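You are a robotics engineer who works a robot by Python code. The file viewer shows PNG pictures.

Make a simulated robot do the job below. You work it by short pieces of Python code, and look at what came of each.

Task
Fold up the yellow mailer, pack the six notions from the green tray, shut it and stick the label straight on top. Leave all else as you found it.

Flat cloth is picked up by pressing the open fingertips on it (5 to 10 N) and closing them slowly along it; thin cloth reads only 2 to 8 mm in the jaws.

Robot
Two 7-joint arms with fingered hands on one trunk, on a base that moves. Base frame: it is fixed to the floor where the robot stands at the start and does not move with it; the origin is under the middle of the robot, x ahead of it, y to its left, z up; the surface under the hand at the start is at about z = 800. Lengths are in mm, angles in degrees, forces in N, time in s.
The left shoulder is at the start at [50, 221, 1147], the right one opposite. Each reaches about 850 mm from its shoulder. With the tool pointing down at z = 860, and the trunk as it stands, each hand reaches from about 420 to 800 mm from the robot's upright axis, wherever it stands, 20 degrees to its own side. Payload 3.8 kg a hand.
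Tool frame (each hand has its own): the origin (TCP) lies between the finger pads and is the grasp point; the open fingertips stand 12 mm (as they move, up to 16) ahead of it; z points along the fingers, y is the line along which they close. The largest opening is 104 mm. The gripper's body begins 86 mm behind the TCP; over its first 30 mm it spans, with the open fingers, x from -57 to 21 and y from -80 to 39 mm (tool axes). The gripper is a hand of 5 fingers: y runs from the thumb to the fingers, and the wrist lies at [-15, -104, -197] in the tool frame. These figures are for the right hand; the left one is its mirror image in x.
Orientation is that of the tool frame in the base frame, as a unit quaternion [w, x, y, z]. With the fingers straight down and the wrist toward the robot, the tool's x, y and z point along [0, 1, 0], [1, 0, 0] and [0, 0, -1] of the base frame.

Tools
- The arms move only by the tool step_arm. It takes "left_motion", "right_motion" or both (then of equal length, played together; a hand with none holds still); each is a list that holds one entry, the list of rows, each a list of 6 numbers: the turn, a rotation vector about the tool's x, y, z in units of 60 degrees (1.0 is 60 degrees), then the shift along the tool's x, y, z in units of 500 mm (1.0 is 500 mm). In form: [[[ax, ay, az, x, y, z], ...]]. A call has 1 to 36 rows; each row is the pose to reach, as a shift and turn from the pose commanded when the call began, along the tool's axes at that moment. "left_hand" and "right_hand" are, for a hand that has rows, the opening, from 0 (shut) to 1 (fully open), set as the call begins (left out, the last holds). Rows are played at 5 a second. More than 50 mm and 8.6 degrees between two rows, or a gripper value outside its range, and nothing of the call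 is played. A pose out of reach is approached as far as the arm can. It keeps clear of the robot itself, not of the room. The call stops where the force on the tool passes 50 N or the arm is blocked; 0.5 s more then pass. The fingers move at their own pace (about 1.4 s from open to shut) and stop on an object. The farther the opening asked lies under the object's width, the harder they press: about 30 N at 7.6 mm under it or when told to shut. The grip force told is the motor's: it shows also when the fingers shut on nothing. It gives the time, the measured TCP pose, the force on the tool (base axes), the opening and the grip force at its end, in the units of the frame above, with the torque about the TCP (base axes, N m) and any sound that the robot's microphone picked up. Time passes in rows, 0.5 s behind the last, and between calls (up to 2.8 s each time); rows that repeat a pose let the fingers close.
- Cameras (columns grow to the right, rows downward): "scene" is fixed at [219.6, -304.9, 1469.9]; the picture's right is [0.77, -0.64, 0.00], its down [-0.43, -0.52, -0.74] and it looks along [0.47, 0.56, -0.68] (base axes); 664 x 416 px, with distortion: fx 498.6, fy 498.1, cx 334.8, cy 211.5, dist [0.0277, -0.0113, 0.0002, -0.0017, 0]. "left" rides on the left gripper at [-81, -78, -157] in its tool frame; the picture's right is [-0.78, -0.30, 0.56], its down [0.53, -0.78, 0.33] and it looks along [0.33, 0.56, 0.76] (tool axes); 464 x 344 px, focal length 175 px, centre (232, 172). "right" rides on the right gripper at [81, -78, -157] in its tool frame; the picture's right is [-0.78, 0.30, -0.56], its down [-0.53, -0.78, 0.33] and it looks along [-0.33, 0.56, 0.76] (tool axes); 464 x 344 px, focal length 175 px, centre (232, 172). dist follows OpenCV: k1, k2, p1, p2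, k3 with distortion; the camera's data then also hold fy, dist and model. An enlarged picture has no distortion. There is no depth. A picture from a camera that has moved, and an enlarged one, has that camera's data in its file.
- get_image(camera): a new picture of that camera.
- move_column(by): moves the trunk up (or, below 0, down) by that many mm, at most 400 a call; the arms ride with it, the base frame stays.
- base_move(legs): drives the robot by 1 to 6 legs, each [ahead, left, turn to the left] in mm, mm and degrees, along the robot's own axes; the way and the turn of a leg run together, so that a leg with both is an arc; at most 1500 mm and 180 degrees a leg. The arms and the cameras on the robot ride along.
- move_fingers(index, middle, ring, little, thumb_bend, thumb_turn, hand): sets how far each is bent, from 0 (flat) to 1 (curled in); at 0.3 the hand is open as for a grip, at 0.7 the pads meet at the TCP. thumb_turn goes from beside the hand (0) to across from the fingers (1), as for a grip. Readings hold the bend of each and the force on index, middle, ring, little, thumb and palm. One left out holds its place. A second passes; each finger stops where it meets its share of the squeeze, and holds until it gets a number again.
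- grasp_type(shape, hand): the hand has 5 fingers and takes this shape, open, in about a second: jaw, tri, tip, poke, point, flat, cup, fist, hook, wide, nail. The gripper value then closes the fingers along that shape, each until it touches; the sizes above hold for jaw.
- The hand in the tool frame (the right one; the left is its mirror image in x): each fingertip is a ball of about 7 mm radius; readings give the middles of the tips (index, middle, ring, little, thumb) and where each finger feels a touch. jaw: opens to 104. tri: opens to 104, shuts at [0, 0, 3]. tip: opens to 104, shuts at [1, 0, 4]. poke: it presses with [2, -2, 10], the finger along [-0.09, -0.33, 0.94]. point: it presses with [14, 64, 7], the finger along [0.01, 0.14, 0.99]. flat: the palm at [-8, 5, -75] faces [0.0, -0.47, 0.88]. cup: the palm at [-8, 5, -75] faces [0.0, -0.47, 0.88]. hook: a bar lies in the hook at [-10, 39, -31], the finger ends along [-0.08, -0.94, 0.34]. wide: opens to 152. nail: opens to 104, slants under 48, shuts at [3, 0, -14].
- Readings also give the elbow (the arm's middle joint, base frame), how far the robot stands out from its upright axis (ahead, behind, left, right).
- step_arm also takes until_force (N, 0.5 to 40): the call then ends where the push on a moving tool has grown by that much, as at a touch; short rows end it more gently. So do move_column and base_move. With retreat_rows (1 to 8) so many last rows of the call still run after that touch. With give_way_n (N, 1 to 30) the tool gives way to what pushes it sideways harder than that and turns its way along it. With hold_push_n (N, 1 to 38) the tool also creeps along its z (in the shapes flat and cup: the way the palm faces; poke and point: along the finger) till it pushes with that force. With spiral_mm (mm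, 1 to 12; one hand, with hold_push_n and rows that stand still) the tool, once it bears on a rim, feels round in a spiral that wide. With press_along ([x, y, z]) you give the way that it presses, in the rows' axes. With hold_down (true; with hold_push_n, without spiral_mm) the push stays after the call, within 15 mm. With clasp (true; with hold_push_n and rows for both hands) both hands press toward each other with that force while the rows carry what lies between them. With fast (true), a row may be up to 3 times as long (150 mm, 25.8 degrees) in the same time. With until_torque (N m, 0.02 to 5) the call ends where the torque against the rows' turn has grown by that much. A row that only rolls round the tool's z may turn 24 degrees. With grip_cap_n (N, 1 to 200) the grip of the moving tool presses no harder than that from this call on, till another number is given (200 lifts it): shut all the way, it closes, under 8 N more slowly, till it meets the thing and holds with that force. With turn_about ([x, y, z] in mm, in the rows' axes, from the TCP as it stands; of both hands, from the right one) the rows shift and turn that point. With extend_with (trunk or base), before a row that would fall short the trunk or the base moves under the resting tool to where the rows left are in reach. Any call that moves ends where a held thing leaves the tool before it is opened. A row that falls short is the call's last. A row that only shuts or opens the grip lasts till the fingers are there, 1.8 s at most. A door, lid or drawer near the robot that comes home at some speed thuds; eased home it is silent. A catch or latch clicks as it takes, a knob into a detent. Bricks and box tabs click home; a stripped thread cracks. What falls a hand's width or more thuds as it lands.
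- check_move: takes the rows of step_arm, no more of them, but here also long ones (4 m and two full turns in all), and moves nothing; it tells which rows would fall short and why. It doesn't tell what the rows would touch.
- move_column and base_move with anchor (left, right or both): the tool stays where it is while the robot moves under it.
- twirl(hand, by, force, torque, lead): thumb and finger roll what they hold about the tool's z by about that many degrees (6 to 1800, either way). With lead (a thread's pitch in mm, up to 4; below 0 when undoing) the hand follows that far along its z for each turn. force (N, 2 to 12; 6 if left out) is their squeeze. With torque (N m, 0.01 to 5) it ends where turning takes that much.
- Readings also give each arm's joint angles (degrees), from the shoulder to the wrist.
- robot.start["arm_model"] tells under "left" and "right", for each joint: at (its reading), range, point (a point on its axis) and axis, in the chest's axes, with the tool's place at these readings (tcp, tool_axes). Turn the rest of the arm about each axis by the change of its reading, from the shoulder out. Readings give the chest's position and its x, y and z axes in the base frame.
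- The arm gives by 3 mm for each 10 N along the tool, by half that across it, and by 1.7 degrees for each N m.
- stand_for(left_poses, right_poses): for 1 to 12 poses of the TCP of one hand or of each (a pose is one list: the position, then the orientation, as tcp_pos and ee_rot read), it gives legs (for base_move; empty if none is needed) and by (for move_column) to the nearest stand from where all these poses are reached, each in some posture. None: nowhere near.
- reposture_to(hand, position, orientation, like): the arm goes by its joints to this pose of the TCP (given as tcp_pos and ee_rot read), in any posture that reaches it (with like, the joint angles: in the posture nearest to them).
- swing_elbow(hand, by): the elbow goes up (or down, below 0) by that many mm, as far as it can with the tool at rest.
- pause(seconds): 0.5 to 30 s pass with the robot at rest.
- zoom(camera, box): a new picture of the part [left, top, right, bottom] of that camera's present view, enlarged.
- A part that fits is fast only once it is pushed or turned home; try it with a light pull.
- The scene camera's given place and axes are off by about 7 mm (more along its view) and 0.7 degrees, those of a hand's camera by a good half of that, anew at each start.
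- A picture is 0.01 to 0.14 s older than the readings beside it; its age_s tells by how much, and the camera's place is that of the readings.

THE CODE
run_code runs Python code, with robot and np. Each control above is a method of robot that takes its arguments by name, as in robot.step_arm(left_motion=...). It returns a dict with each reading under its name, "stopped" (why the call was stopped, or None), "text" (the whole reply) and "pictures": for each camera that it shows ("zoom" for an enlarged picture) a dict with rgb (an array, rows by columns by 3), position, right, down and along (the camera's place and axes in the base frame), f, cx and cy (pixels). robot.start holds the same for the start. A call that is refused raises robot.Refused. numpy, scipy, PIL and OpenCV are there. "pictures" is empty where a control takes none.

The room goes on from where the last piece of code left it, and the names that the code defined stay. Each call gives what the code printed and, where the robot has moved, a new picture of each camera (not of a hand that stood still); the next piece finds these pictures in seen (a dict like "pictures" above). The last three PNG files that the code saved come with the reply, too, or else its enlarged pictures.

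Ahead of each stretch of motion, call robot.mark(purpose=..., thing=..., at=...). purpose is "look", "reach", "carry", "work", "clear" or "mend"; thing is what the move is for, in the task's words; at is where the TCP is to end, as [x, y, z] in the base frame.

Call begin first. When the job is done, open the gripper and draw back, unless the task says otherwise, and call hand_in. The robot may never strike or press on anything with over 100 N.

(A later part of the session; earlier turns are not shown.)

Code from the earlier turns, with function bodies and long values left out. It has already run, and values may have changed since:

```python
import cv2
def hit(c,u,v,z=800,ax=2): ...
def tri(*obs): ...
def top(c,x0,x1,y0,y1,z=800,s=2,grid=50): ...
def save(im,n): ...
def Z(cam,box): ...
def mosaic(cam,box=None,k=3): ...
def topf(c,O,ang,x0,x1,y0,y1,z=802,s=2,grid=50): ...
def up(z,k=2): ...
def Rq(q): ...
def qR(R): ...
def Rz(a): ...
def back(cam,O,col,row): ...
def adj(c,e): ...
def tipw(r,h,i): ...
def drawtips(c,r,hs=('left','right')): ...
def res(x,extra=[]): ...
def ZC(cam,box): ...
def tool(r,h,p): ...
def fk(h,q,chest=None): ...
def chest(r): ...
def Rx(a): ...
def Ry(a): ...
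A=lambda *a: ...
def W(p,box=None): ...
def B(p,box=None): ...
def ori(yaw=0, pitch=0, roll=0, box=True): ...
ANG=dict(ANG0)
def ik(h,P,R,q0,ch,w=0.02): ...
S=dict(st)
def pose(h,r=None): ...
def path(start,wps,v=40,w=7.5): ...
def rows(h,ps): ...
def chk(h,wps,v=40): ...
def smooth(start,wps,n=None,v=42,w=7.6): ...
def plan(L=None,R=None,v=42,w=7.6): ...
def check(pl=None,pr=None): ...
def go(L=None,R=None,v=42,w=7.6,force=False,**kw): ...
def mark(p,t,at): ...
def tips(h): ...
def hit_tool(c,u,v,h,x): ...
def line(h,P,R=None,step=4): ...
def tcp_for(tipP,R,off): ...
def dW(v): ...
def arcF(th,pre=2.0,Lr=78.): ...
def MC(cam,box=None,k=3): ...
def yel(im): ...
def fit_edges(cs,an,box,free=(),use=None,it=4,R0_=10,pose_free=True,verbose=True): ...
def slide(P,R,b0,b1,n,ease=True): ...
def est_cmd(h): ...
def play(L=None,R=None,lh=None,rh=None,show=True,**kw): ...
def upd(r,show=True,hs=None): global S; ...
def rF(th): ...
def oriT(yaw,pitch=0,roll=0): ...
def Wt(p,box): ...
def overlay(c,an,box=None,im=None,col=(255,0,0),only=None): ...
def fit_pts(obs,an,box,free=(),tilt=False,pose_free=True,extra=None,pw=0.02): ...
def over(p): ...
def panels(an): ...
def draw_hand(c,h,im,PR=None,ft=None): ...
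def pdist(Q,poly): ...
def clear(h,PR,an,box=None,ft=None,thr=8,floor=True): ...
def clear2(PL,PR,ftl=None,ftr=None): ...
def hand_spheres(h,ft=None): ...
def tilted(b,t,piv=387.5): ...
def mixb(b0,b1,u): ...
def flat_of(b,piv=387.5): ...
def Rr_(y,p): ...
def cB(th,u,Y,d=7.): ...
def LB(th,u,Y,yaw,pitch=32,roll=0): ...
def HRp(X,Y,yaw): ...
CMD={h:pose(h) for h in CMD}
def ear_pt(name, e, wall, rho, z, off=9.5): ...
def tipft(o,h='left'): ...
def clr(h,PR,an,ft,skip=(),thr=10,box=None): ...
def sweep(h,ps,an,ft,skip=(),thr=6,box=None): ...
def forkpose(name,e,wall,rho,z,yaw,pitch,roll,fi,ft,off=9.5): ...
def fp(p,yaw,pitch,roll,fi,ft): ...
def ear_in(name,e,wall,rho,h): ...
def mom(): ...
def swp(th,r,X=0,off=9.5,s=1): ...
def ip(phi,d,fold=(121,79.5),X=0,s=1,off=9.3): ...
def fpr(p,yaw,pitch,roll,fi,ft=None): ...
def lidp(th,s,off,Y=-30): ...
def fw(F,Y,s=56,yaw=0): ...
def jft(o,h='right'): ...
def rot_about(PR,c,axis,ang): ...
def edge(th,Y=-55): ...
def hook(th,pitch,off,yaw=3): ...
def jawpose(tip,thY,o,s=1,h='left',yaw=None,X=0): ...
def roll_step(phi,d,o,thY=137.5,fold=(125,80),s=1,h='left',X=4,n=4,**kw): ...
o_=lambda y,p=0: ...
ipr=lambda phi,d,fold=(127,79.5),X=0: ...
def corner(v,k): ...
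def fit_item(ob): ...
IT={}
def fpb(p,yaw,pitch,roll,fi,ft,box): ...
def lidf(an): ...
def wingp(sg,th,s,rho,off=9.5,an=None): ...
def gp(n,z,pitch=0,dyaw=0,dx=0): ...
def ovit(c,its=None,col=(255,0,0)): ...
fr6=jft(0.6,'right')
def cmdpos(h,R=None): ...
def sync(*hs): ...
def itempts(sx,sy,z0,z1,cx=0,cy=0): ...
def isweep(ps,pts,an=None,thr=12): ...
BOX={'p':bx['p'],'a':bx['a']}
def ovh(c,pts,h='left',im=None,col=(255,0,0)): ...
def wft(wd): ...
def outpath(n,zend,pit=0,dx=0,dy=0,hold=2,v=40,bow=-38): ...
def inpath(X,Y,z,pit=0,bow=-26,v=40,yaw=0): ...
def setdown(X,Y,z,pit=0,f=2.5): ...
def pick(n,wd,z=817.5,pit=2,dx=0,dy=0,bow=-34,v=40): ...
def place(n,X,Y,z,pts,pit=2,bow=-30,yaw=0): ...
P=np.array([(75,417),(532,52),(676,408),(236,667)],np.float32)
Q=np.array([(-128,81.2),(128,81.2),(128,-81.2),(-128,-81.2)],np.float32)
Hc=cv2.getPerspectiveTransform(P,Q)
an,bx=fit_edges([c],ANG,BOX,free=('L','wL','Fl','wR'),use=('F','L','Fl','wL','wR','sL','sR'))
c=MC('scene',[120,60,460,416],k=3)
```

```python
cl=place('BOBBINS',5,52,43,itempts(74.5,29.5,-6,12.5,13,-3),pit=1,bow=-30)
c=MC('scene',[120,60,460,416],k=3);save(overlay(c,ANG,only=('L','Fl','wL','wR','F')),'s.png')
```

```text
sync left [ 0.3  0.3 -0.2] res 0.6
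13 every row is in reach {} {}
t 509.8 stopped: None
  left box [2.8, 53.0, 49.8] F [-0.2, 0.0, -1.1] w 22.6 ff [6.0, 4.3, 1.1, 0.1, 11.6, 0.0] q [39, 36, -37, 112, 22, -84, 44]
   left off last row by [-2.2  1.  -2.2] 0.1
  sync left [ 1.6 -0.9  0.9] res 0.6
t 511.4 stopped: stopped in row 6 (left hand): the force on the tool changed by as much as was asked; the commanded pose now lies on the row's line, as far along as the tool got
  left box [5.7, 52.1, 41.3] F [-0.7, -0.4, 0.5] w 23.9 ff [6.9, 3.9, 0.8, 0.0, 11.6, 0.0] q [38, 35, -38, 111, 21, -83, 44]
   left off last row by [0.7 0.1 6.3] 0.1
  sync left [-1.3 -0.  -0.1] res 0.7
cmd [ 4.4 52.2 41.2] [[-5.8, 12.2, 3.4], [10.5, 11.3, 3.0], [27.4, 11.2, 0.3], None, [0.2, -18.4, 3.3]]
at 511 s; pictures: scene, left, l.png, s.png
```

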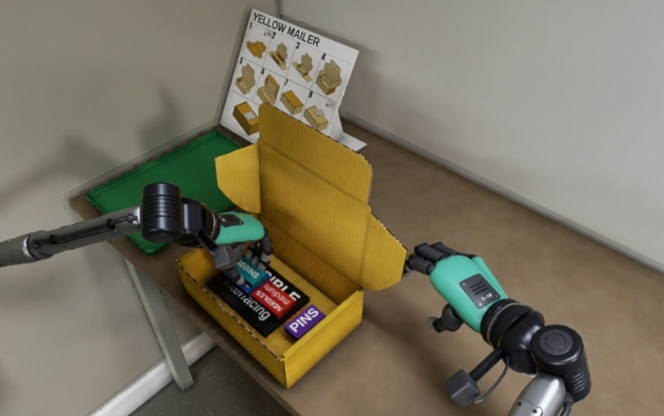

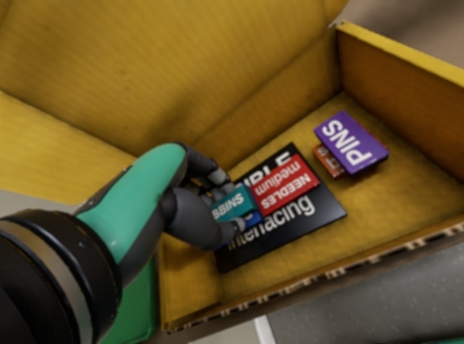

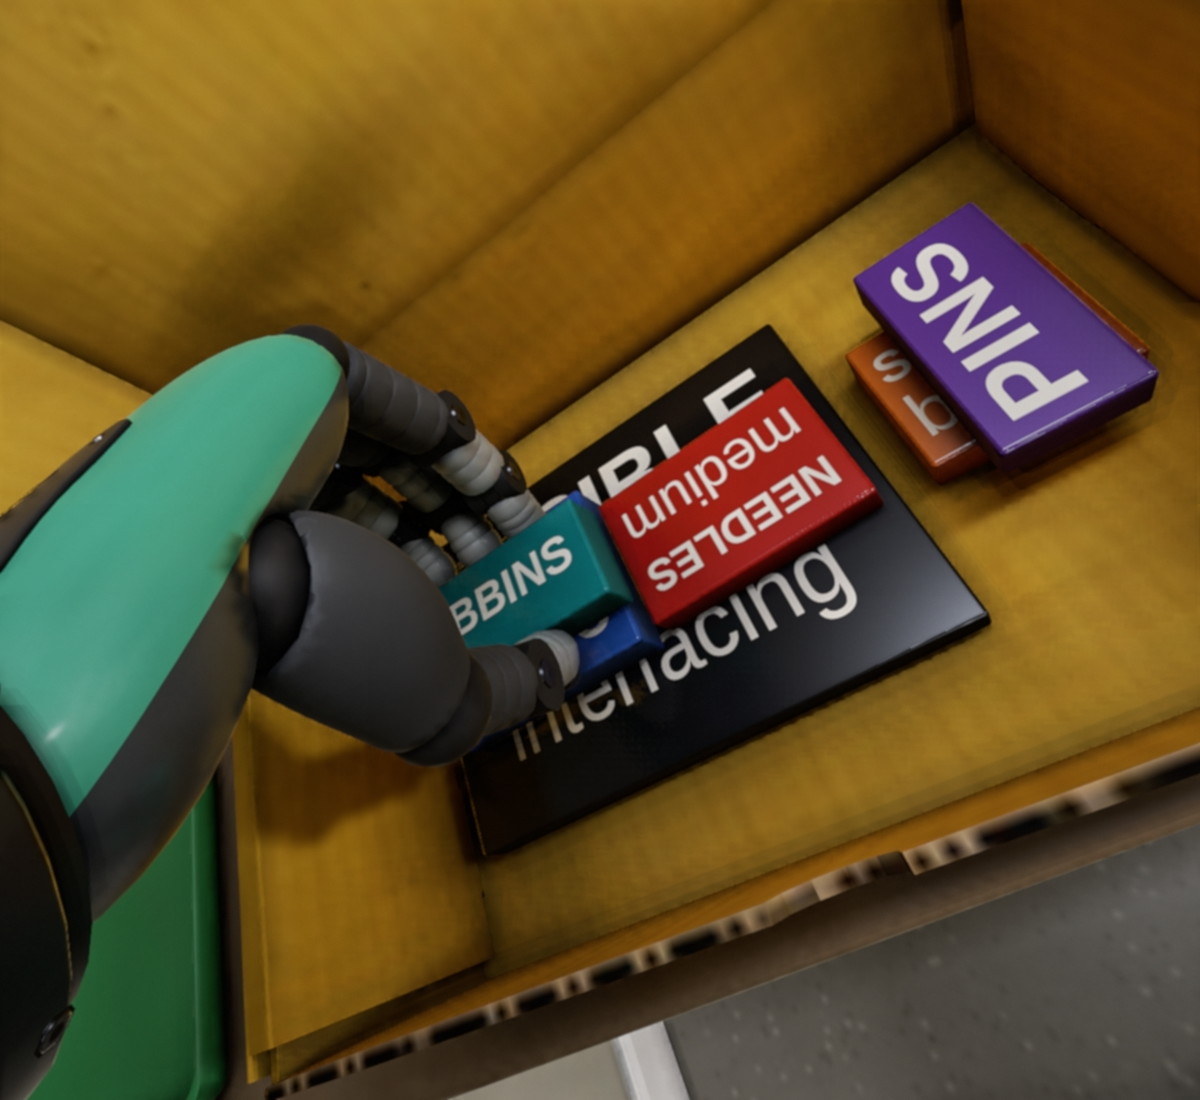

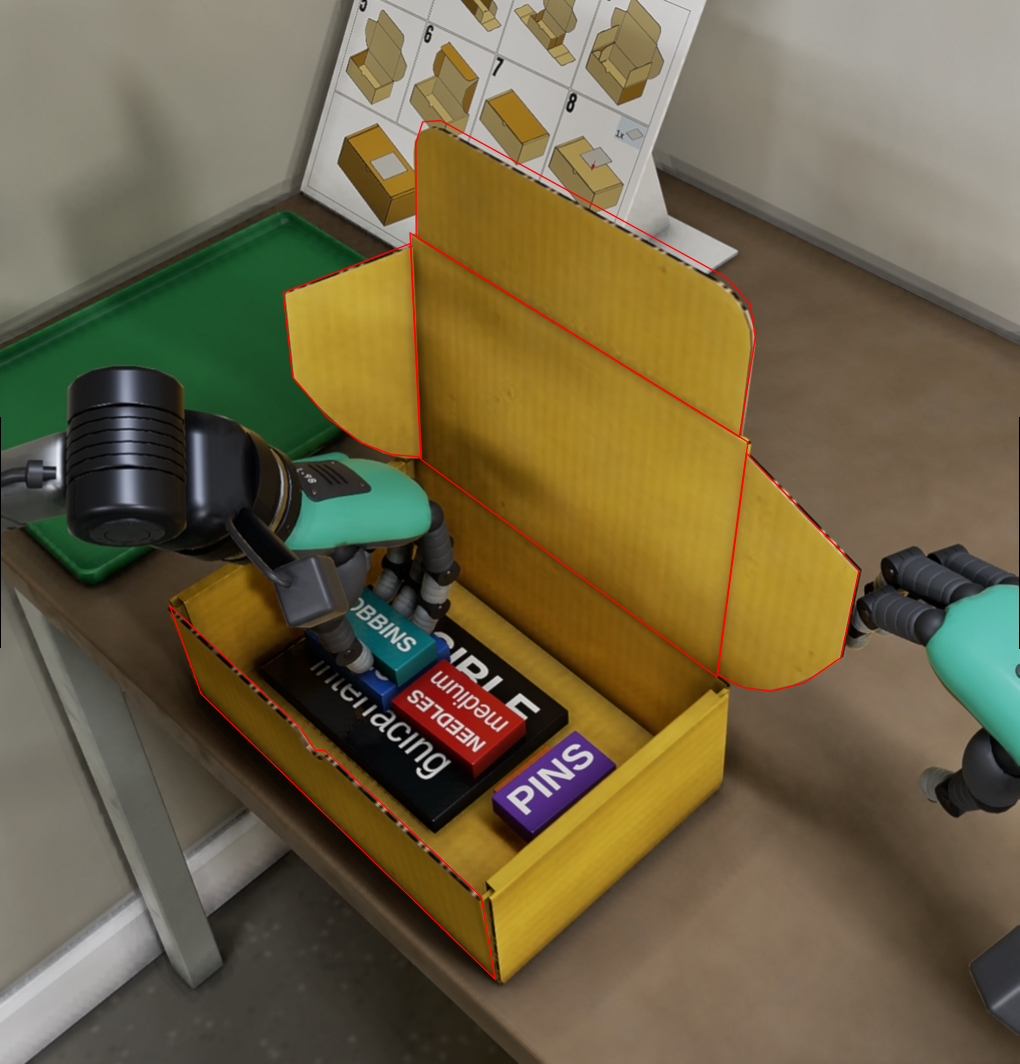

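```python
sync('right');print(tips('right'),S['right_tcp_pos'])
keysR=[(10,68,60,9.5,72),(30,70,59,9.5,72),(50,74,56,9.5,70),(70,79,53,9.5,66),(90,84,50,9.5,60),(110,84,49,9.5,54),(133,80,49,9.5,46)]
wr=[fp(wingp(-1,th,s,r_,o),y,35,0,0,fr6) for th,s,r_,o,y in keysR]
pr=smooth(CMD['right'],wr,v=11.5,w=4);print(len(pr),check(None,pr))
ftn=np.array(S['left_fingertips']);print([clear2(pose('left'),p,ftn,fr6) for p in pr[-3:]])
for (th,*_),p in zip(keysR,wr): print(th,clr('right',p,dict(ANG,wR=th),fr6,thr=12))
mark('work','hold the yellow mailer down',CMD['left'][0])
r=play(L=[CMD['left']]*4,hold_push_n=9,hold_down=True)
mark('work','right lid wing of the yellow mailer',pr[-1][0])
r=play(R=pr+[pr[-1]]*2,show='both');print(tips('right'))
c=MC('scene',[120,60,460,416],k=3)
an,bx=fit_edges([c],dict(ANG,wR=118,L=-8),BOX,free=('L','wL','Fl','wR'),use=('F','L','Fl','wL','wR','sL','sR'))
save(overlay(c,an,bx,only=('L','Fl','wL','wR','F')),'s.png')
```

```text
sync right [ 1.4  0.4 -1. ] res 1.1
[[ 111.6 -181.   139.6]
 [ 127.8 -185.8  138.3]
 [ 143.  -192.2  142.8]
 [ 156.6 -202.   154. ]
 [  97.7 -242.7   96.8]] [597.0, -61.1, 922.7]
15 every row is in reach
[('cam', 'f0', 119), ('cam', 'f0', 115), ('cam', 'palm', 110)]
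10 {'f0-wR': -3, 't0-wR': -1}
30 {'f0-wR': 1, 't0-wR': 0}
50 {'f0-wR': 4, 't0-wR': 0}
70 {'f0-wR': 6, 't0-wR': 0, 't1-wR': 12}
90 {'f0-wR': 8, 't0-wR': 0, 't1-wR': 8}
110 {'f0-wR': 9, 't0-wR': 0, 't1-wR': 4, 't2-wR': 10}
133 {'t2-L': 10, 'f0-wR': 10, 't0-wR': 0, 'f1-wR': 9, 't1-wR': 0, 'f2-wR': 11, 't2-wR': 2}
t 512.5 stopped: None
  left box [5.8, 52.1, 40.8] F [-1.7, 1.0, 8.0] w 23.6 ff [7.0, 4.0, 0.9, 0.0, 16.6, 0.0] q [38, 35, -37, 111, 21, -83, 44]
   left off last row by [ 1.7 -0.2 -2.8] 0.2
t 516.2 stopped: None
  left box [4.8, 52.2, 41.4] F [-1.9, 0.5, 8.0] w 23.2 ff [6.2, 3.7, 0.8, 0.0, 16.4, 0.1] q [38, 36, -37, 111, 21, -83, 44]
  right box [29.7, -121.4, 145.1] F [3.5, -4.0, 2.8] w 63.3 ff [4.5, 0.0, 0.1, 0.1, 0.0, 0.1] q [36, 29, -30, 107, 56, -44, -13]
   right off last row by [-2.4 -0.8  2.7] 0.3
[[  49.   -93.2  163. ]
 [  60.9 -105.1  162.7]
 [  71.6 -117.7  167. ]
 [  79.4 -132.7  177.9]
 [   8.5 -141.8  120.5]]
box [466.32 142.24   3.4 ] {'L': np.float64(-7.6), 'wL': np.float64(54.3), 'Fl': np.float64(-0.1), 'wR': np.float64(94.6)} n 98 med 0.63
at 516 s; pictures: scene, right, s.png
```

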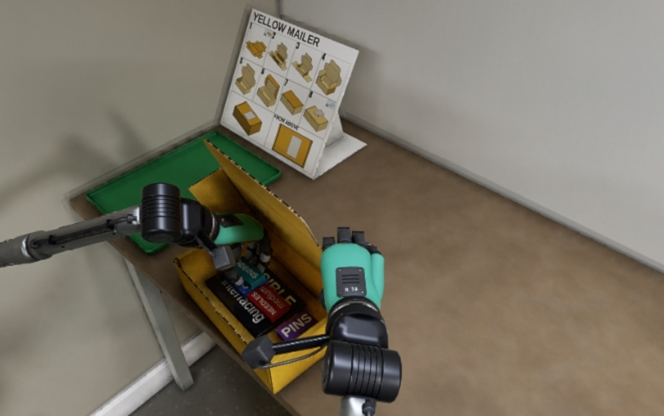

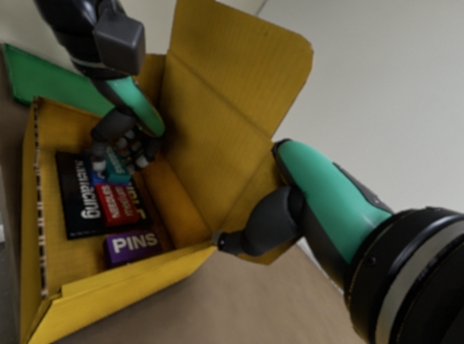

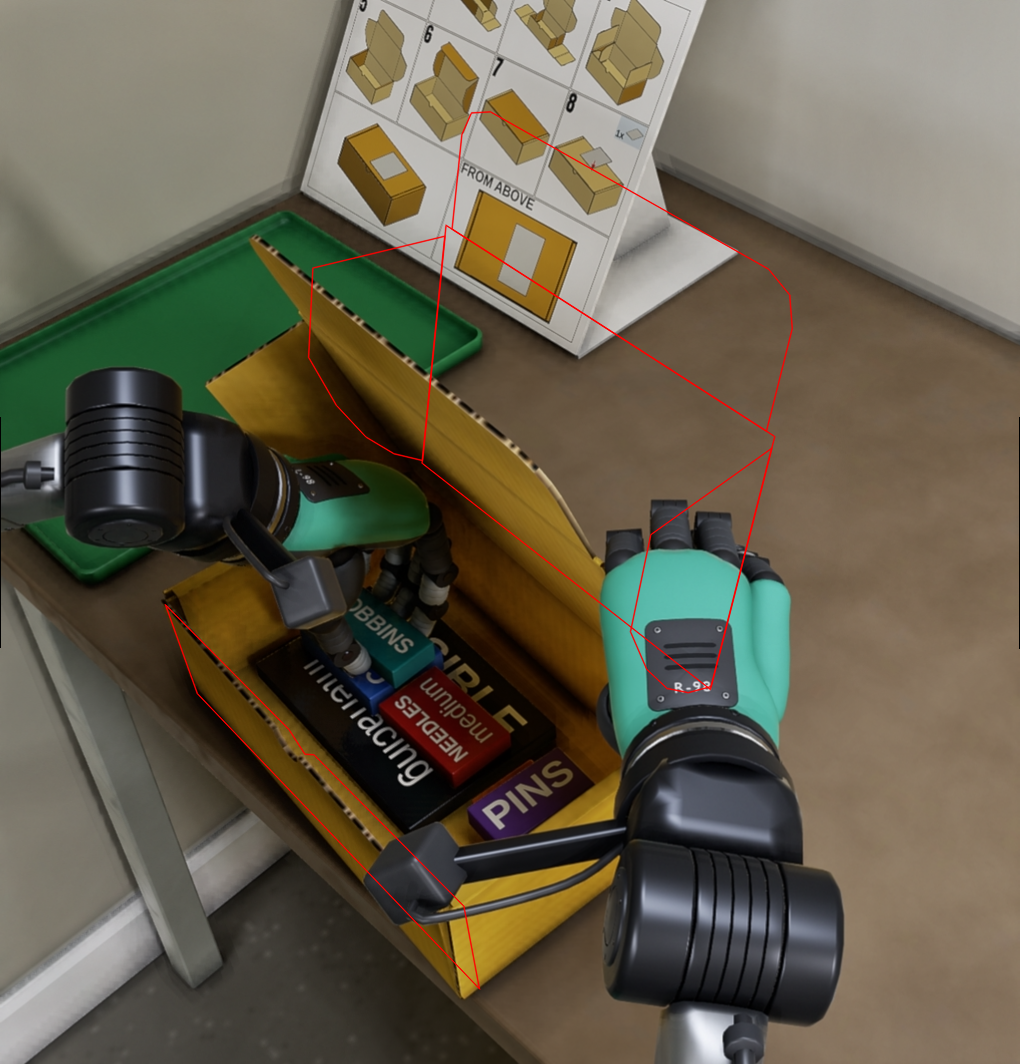

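```python
cr=MC('right',[0,0,350,344],k=4);save(cr['rgb'],'r.png')
cl=MC('left',None,k=3);save(cl['rgb'],'l.png')
print(S.get('right_touch'),S['right_fingertips'],S['right_wrist_torque'])
b0={'p':A(464,141,801.7),'a':0.5}
an,bx=fit_edges([c,cr],dict(ANG,wR=45,L=24),b0,free=('L','wL','Fl','wR'),use=('F','L','Fl','wL','wR','sL','sR'))
save(overlay(c,an,bx,only=('L','Fl','wL','wR','F')),'s.png')
```

```text
[[15.7, 27.9, -66.9], None, None, None, None] [[5.8, 37.8, 4.9], [-11.0, 37.5, 4.8], [-27.4, 38.7, 0.2], [-43.3, 40.7, -11.9], [0.8, -38.2, 3.1]] [0.23, 0.23, 0.04]
box [461.48 142.64   1.  ] {'L': np.float64(23.1), 'wL': np.float64(58.4), 'Fl': np.float64(-500.5), 'wR': np.float64(40.9)} n 404 med 0.57
at 516 s; pictures: r.png, l.png, s.png
```

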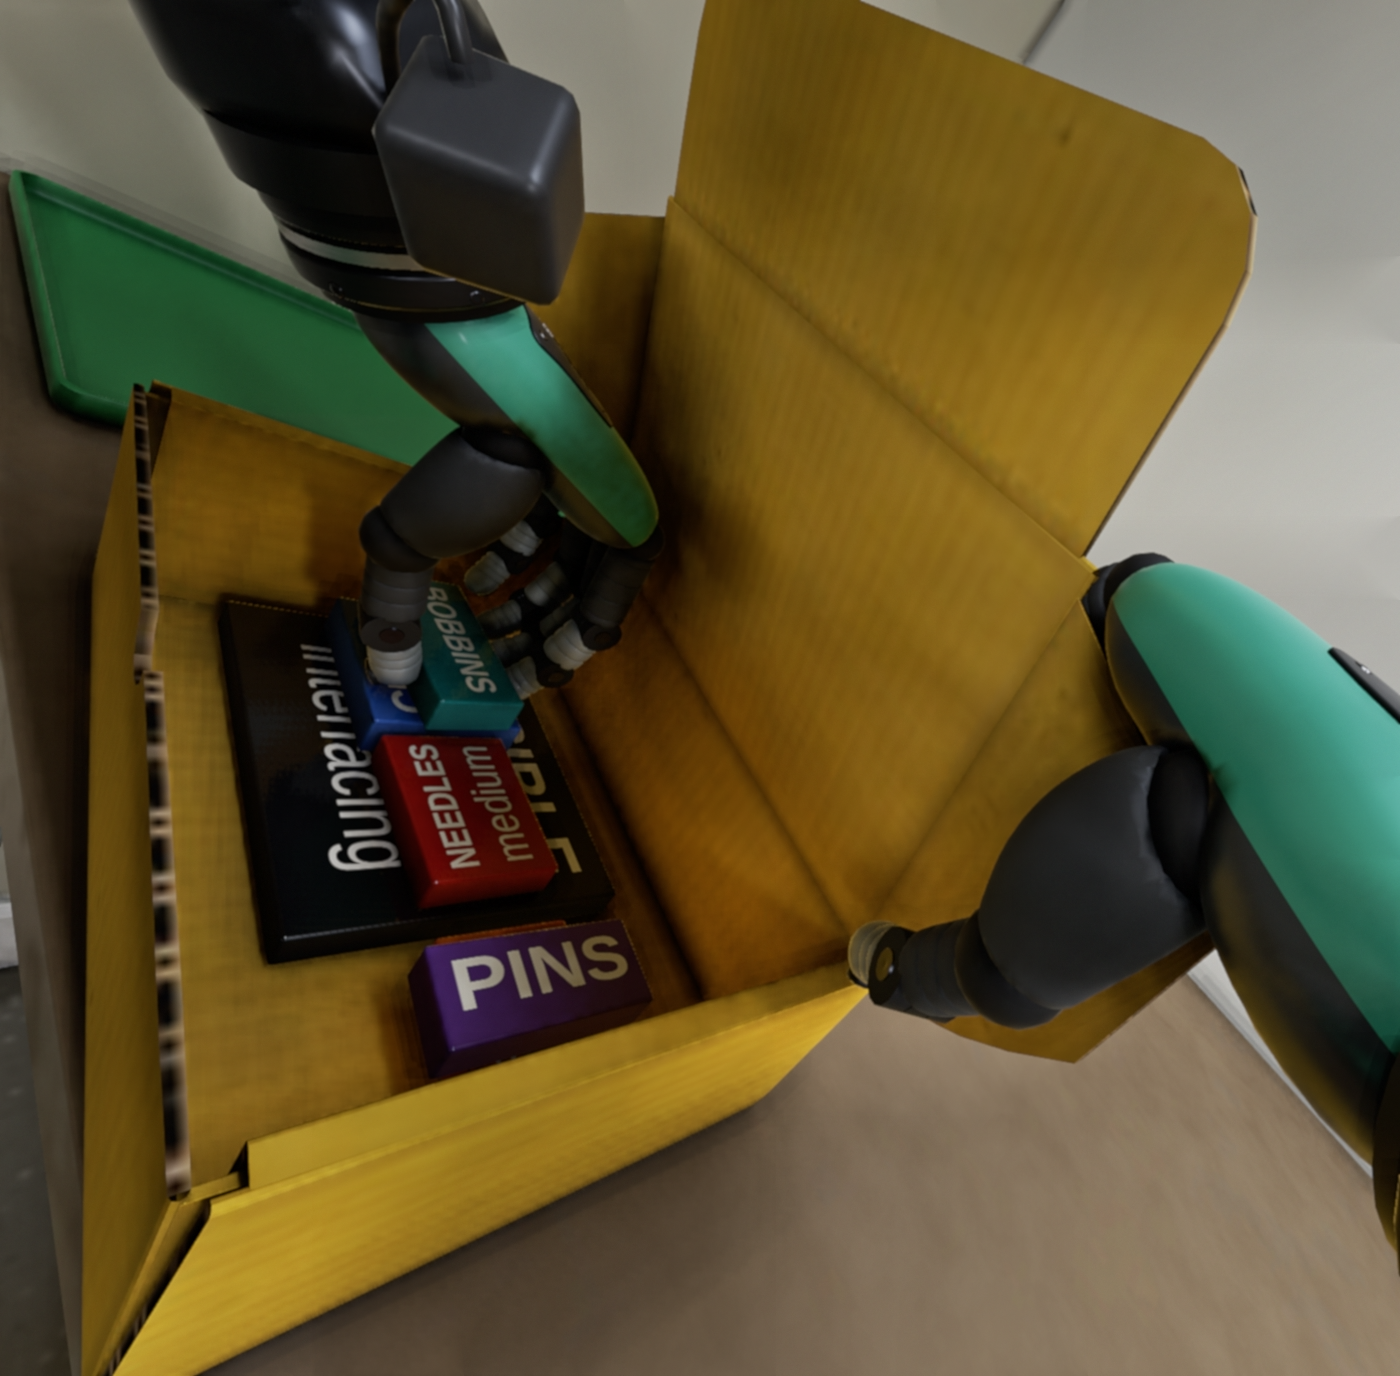

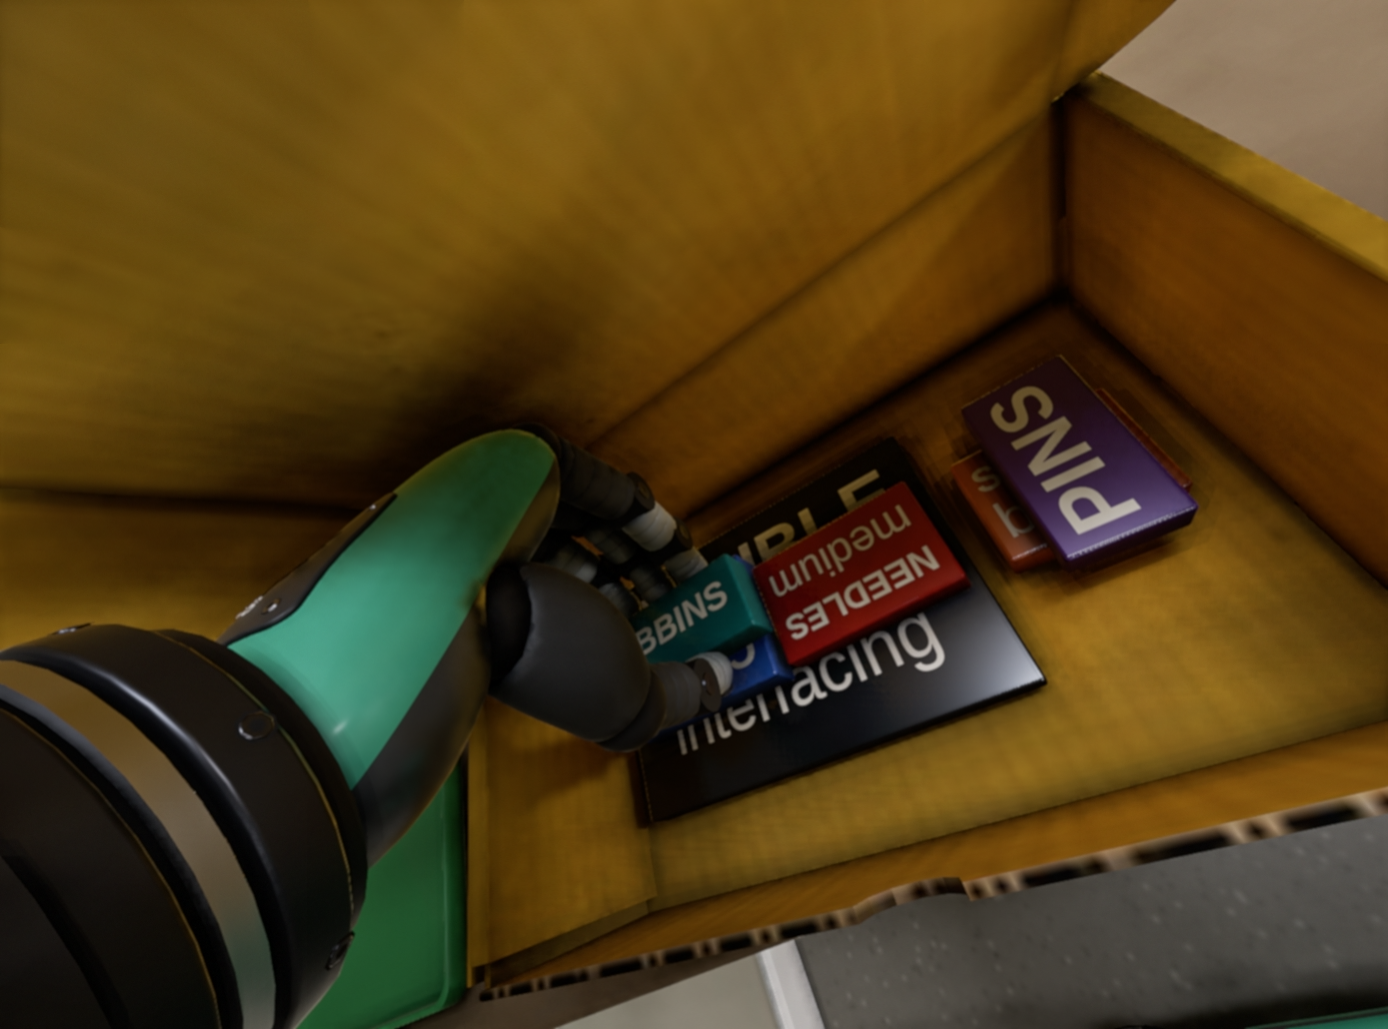

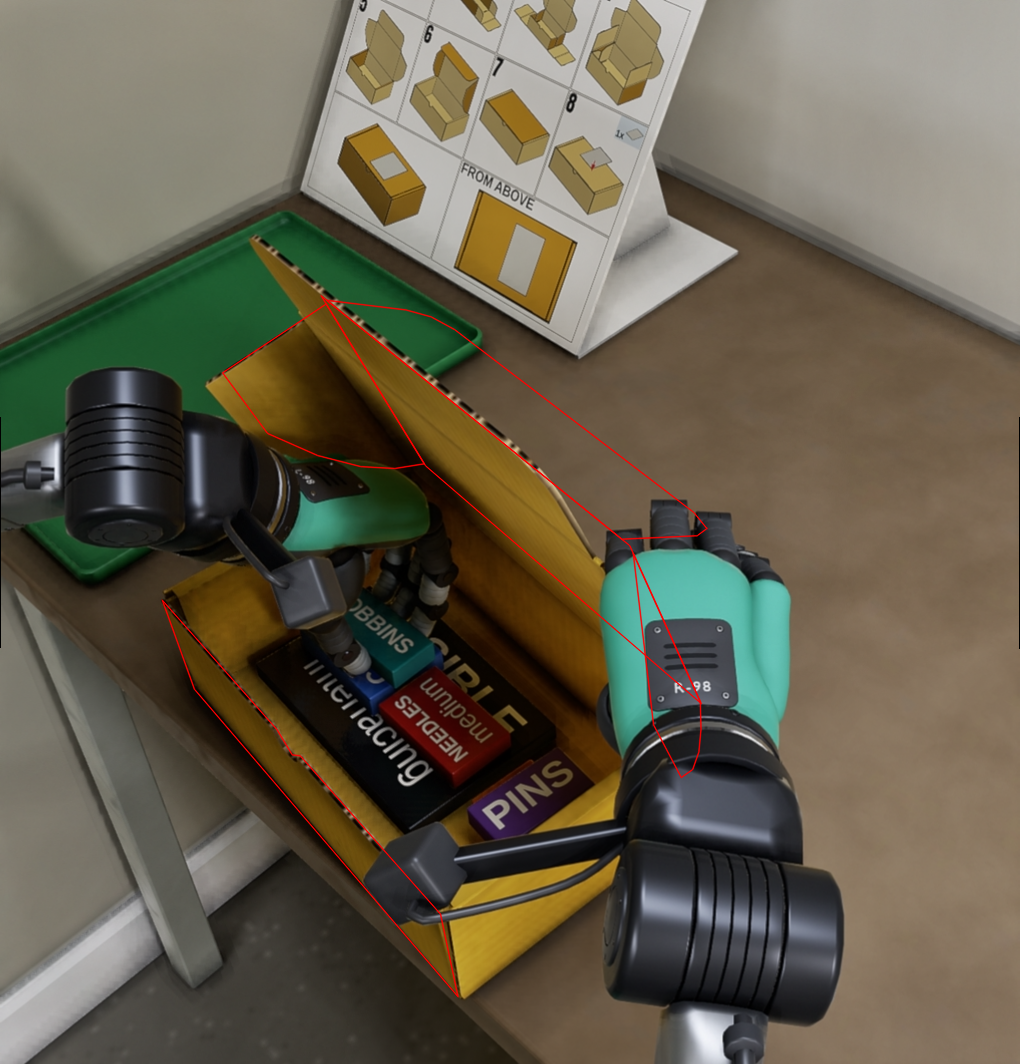

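```python
b0={'p':A(461.5,142.6,801.7),'a':1.0}
for L0,w0 in((28,20),(30,35)):
    an,bx=fit_edges([c,cr,cl],dict(ANG,wR=w0,L=L0,Fl=0),b0,free=('L','wL','wR','Bk'),use=('F','L','Fl','wL','wR','sL','sR'),R0_=8)
save(overlay(c,an,bx,only=('L','Fl','wL','wR','F')),'s.png');save(overlay(cr,an,bx,only=('L','Fl','wL','wR','F','sR')),'r.png')
print(np.round([B(tipw(S,'right',i),bx) for i in range(5)],1))
print(clr('right',pose('right'),an,fr6,thr=15,box=bx),clr('left',pose('left'),an,np.array(S['left_fingertips']),thr=15,box=bx))
```

```text
box [461.42 142.96   1.05] {'L': np.float64(21.7), 'wL': np.float64(55.9), 'wR': np.float64(6.3), 'Bk': np.float64(89.7)} n 419 med 0.55
box [461.42 142.96   1.06] {'L': np.float64(21.8), 'wL': np.float64(56.0), 'wR': np.float64(28.5), 'Bk': np.float64(89.5)} n 413 med 0.54
[[  65.2  -89.6  163. ]
 [  77.9 -100.6  162.7]
 [  89.4 -112.4  167. ]
 [  98.3 -126.8  177.9]
 [  28.2 -140.8  120.5]]
{'f0-L': 3, 't0-L': 7, 'palm-L': 9, 'f0-Fl': 8, 'palm-Fl': 14, 'f0-wR': 3, 'th-wR': -8, 'tt-wR': 8, 'palm-wR': 5} {'f0-L': 10, 'f1-L': 8, 'f2-L': 13, 'palm-L': 13, 'f3-tL': 14, 'f3-iL': 14}
at 516 s; pictures: s.png, r.png
```

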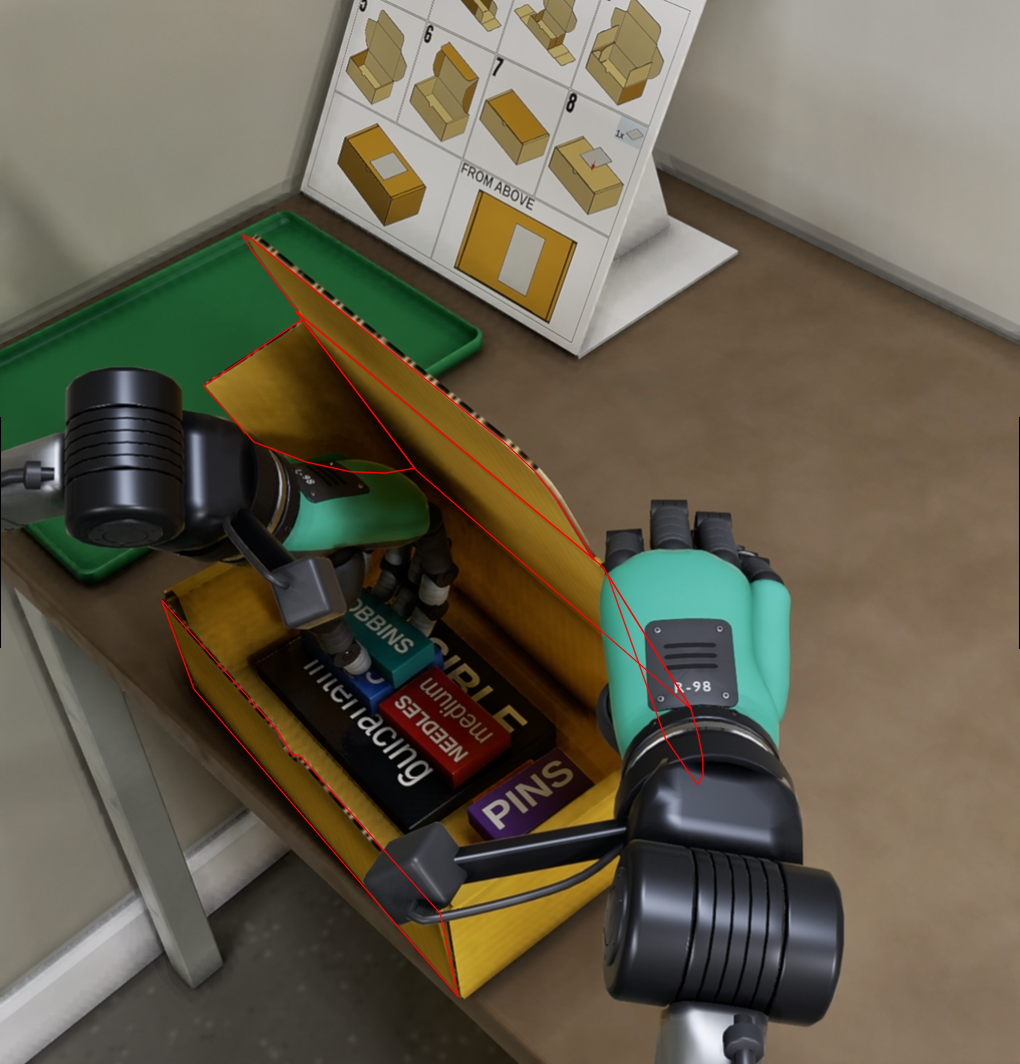

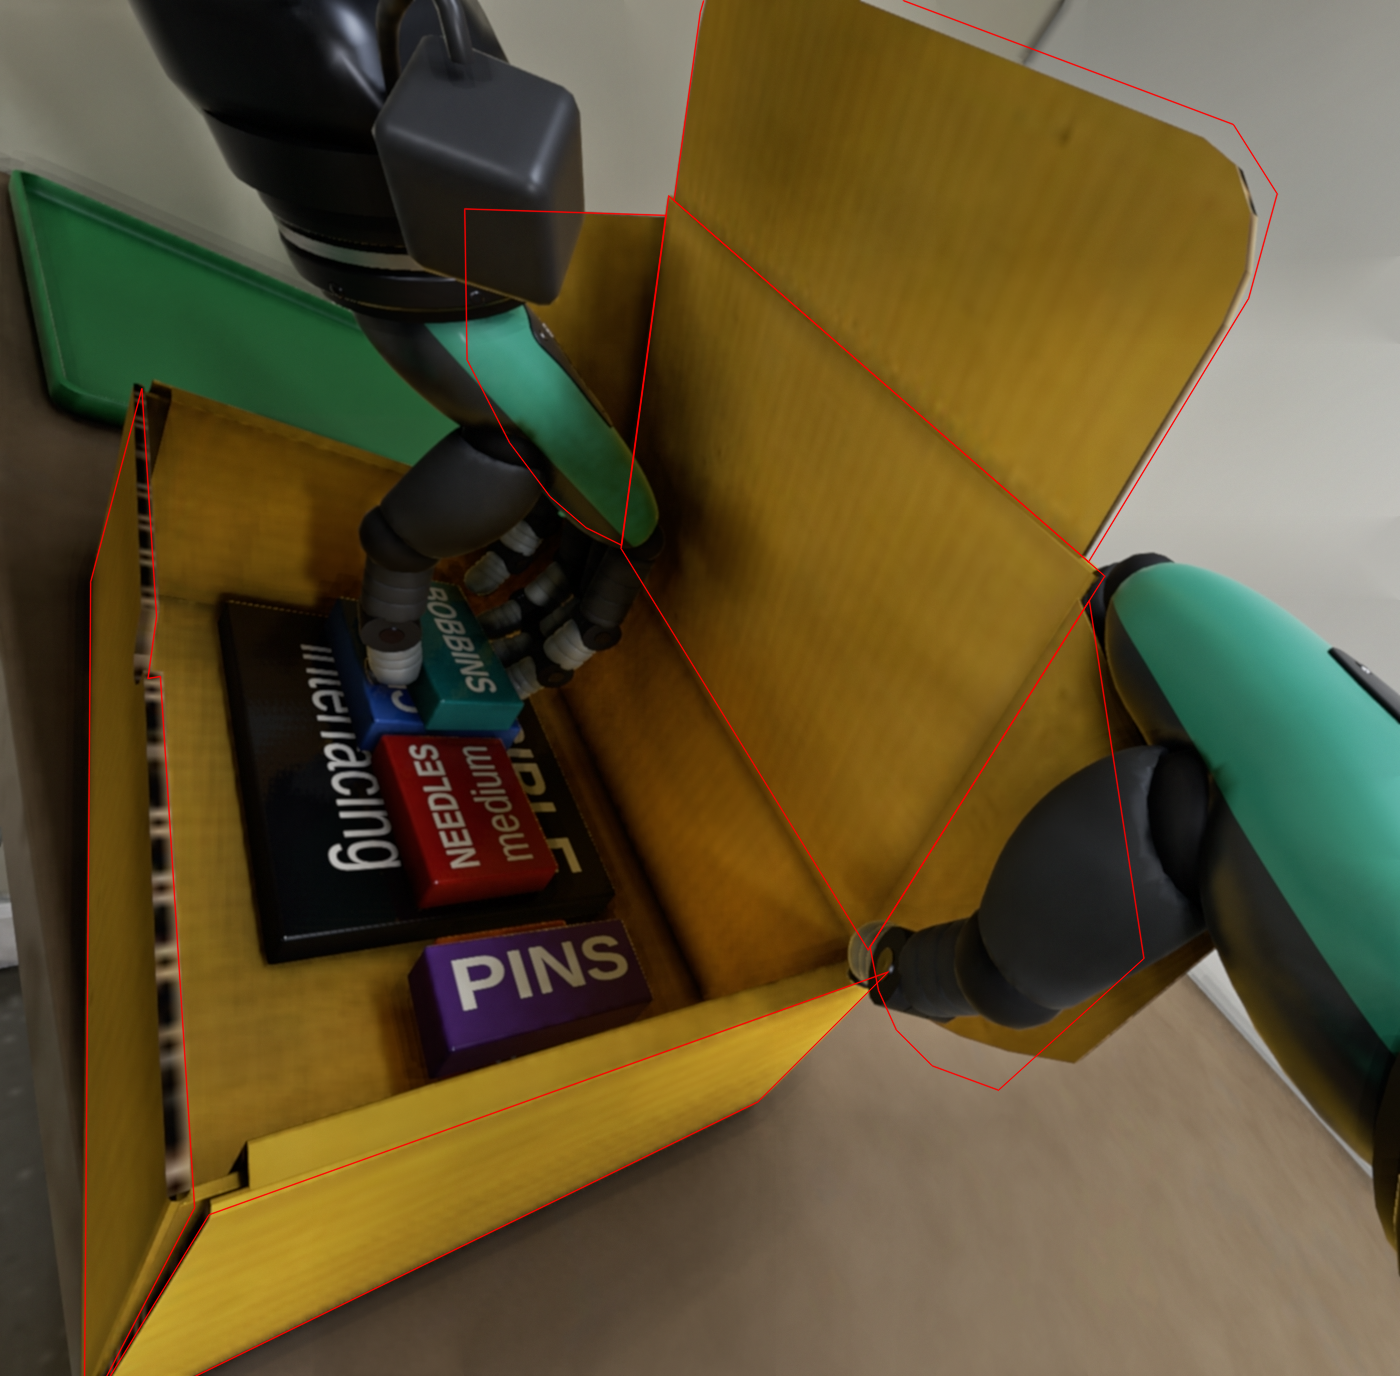

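```python
BOX={'p':bx['p'],'a':bx['a']};ANG.update(an);ANG['wR']=6;ANG['Fl']=2
sync('right');P0,R0r=CMD['right']
wp=[(P0+dW([14,-25,2]),R0r),(P0+dW([30,-70,0]),R0r),fp([112,-200,152],52,38,0,0,fr6)]
pr=smooth(CMD['right'],wp,v=16,w=4)
ans=[dict(ANG,L=21.7-9*min(1,(i+1)/4),Bk=89.6-3.8*min(1,(i+1)/2)) for i in range(len(pr))]
for p,a in zip(pr,ans): print(np.round(B(p[0]+p[1]@fr6[0])),clr('right',p,a,fr6,thr=10))
print(check(None,pr))
```

```text
sync right [ 2.   0.9 -2.7] res 1.3
[ 72. -97. 162.] {'f0-L': 0, 't0-L': 5, 'f0-wR': -5, 'f1-wR': 9, 'palm-wR': -1}
[  78. -109.  163.] {'f0-L': 0, 't0-L': 2, 'f0-wR': -7, 't0-wR': 3, 'f1-wR': 5, 'palm-wR': 3}
[  84. -122.  163.] {'f0-L': 7, 't0-L': 5, 'f0-wR': -5, 't0-wR': 4, 'f1-wR': 8, 'palm-wR': 6}
[  89. -136.  162.] {'f0-wR': -4, 't0-wR': 7, 'palm-wR': 9}
[  94. -151.  161.] {'f0-wR': 3}
[  99. -166.  160.] {}
[ 104. -179.  158.] {}
[ 108. -190.  155.] {}
[ 112. -200.  152.] {}
every row is in reach
at 516 s; pictures: scene
```

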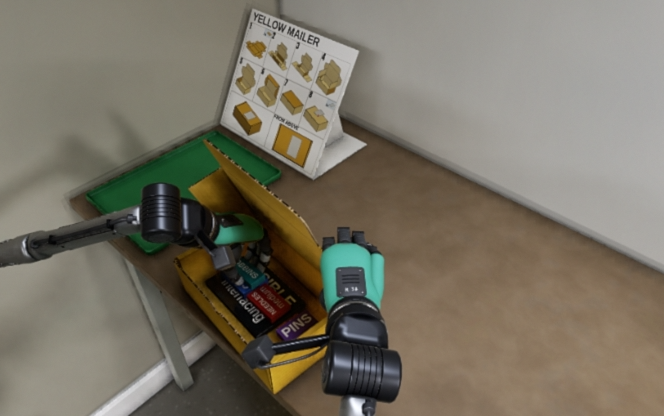

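```python
wp=[(P0+dW([15,-25,3]),R0r),(P0+dW([32,-70,1]),R0r),fp([116,-204,152],52,38,0,0,fr6)]
pr=smooth(CMD['right'],wp,v=16,w=4)
mark('mend','right lid wing of the yellow mailer',pr[-1][0])
r=play(R=pr,show='both');sync('right');print(tips('right'))
c=MC('scene',[120,60,460,416],k=3);cr=MC('right',[0,0,350,344],k=3)
an,bx=fit_edges([c,cr],dict(ANG,wR=8,L=12,Bk=86),BOX,free=('L','wL','wR','Bk','Fl'),use=('F','L','Fl','wL','wR','sL','sR'),R0_=10)
save(overlay(c,an,bx,only=('L','Fl','wL','wR','F')),'s.png');save(overlay(cr,an,bx,only=('L','Fl','wL','wR','F','sR')),'r.png')
```

```text
t 518.4 stopped: None
  left box [11.2, 52.7, 41.4] F [-2.3, 0.8, 8.2] w 23.3 ff [6.5, 4.0, 0.7, 0.0, 16.6, 0.0] q [38, 36, -37, 111, 21, -83, 44]
  right box [102.1, -233.2, 132.8] F [-0.4, -0.2, 0.3] w 61.8 ff [0.0, 0.0, 0.1, 0.0, 0.1, 0.1] q [37, 35, -20, 92, 88, -45, -45]
  sync right [-0.1 -0.1  0.5] res 1.3
[[ 117.2 -204.1  153.5]
 [ 130.8 -214.4  152.1]
 [ 142.5 -225.9  156.5]
 [ 151.4 -240.4  167.3]
 [  84.1 -254.9  106.9]]
box [462.18 141.03   0.92] {'L': np.float64(6.3), 'wL': np.float64(54.0), 'wR': np.float64(8.6), 'Bk': np.float64(91.3), 'Fl': np.float64(1.3)} n 389 med 0.47
at 518 s; pictures: scene, right, s.png, r.png
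```

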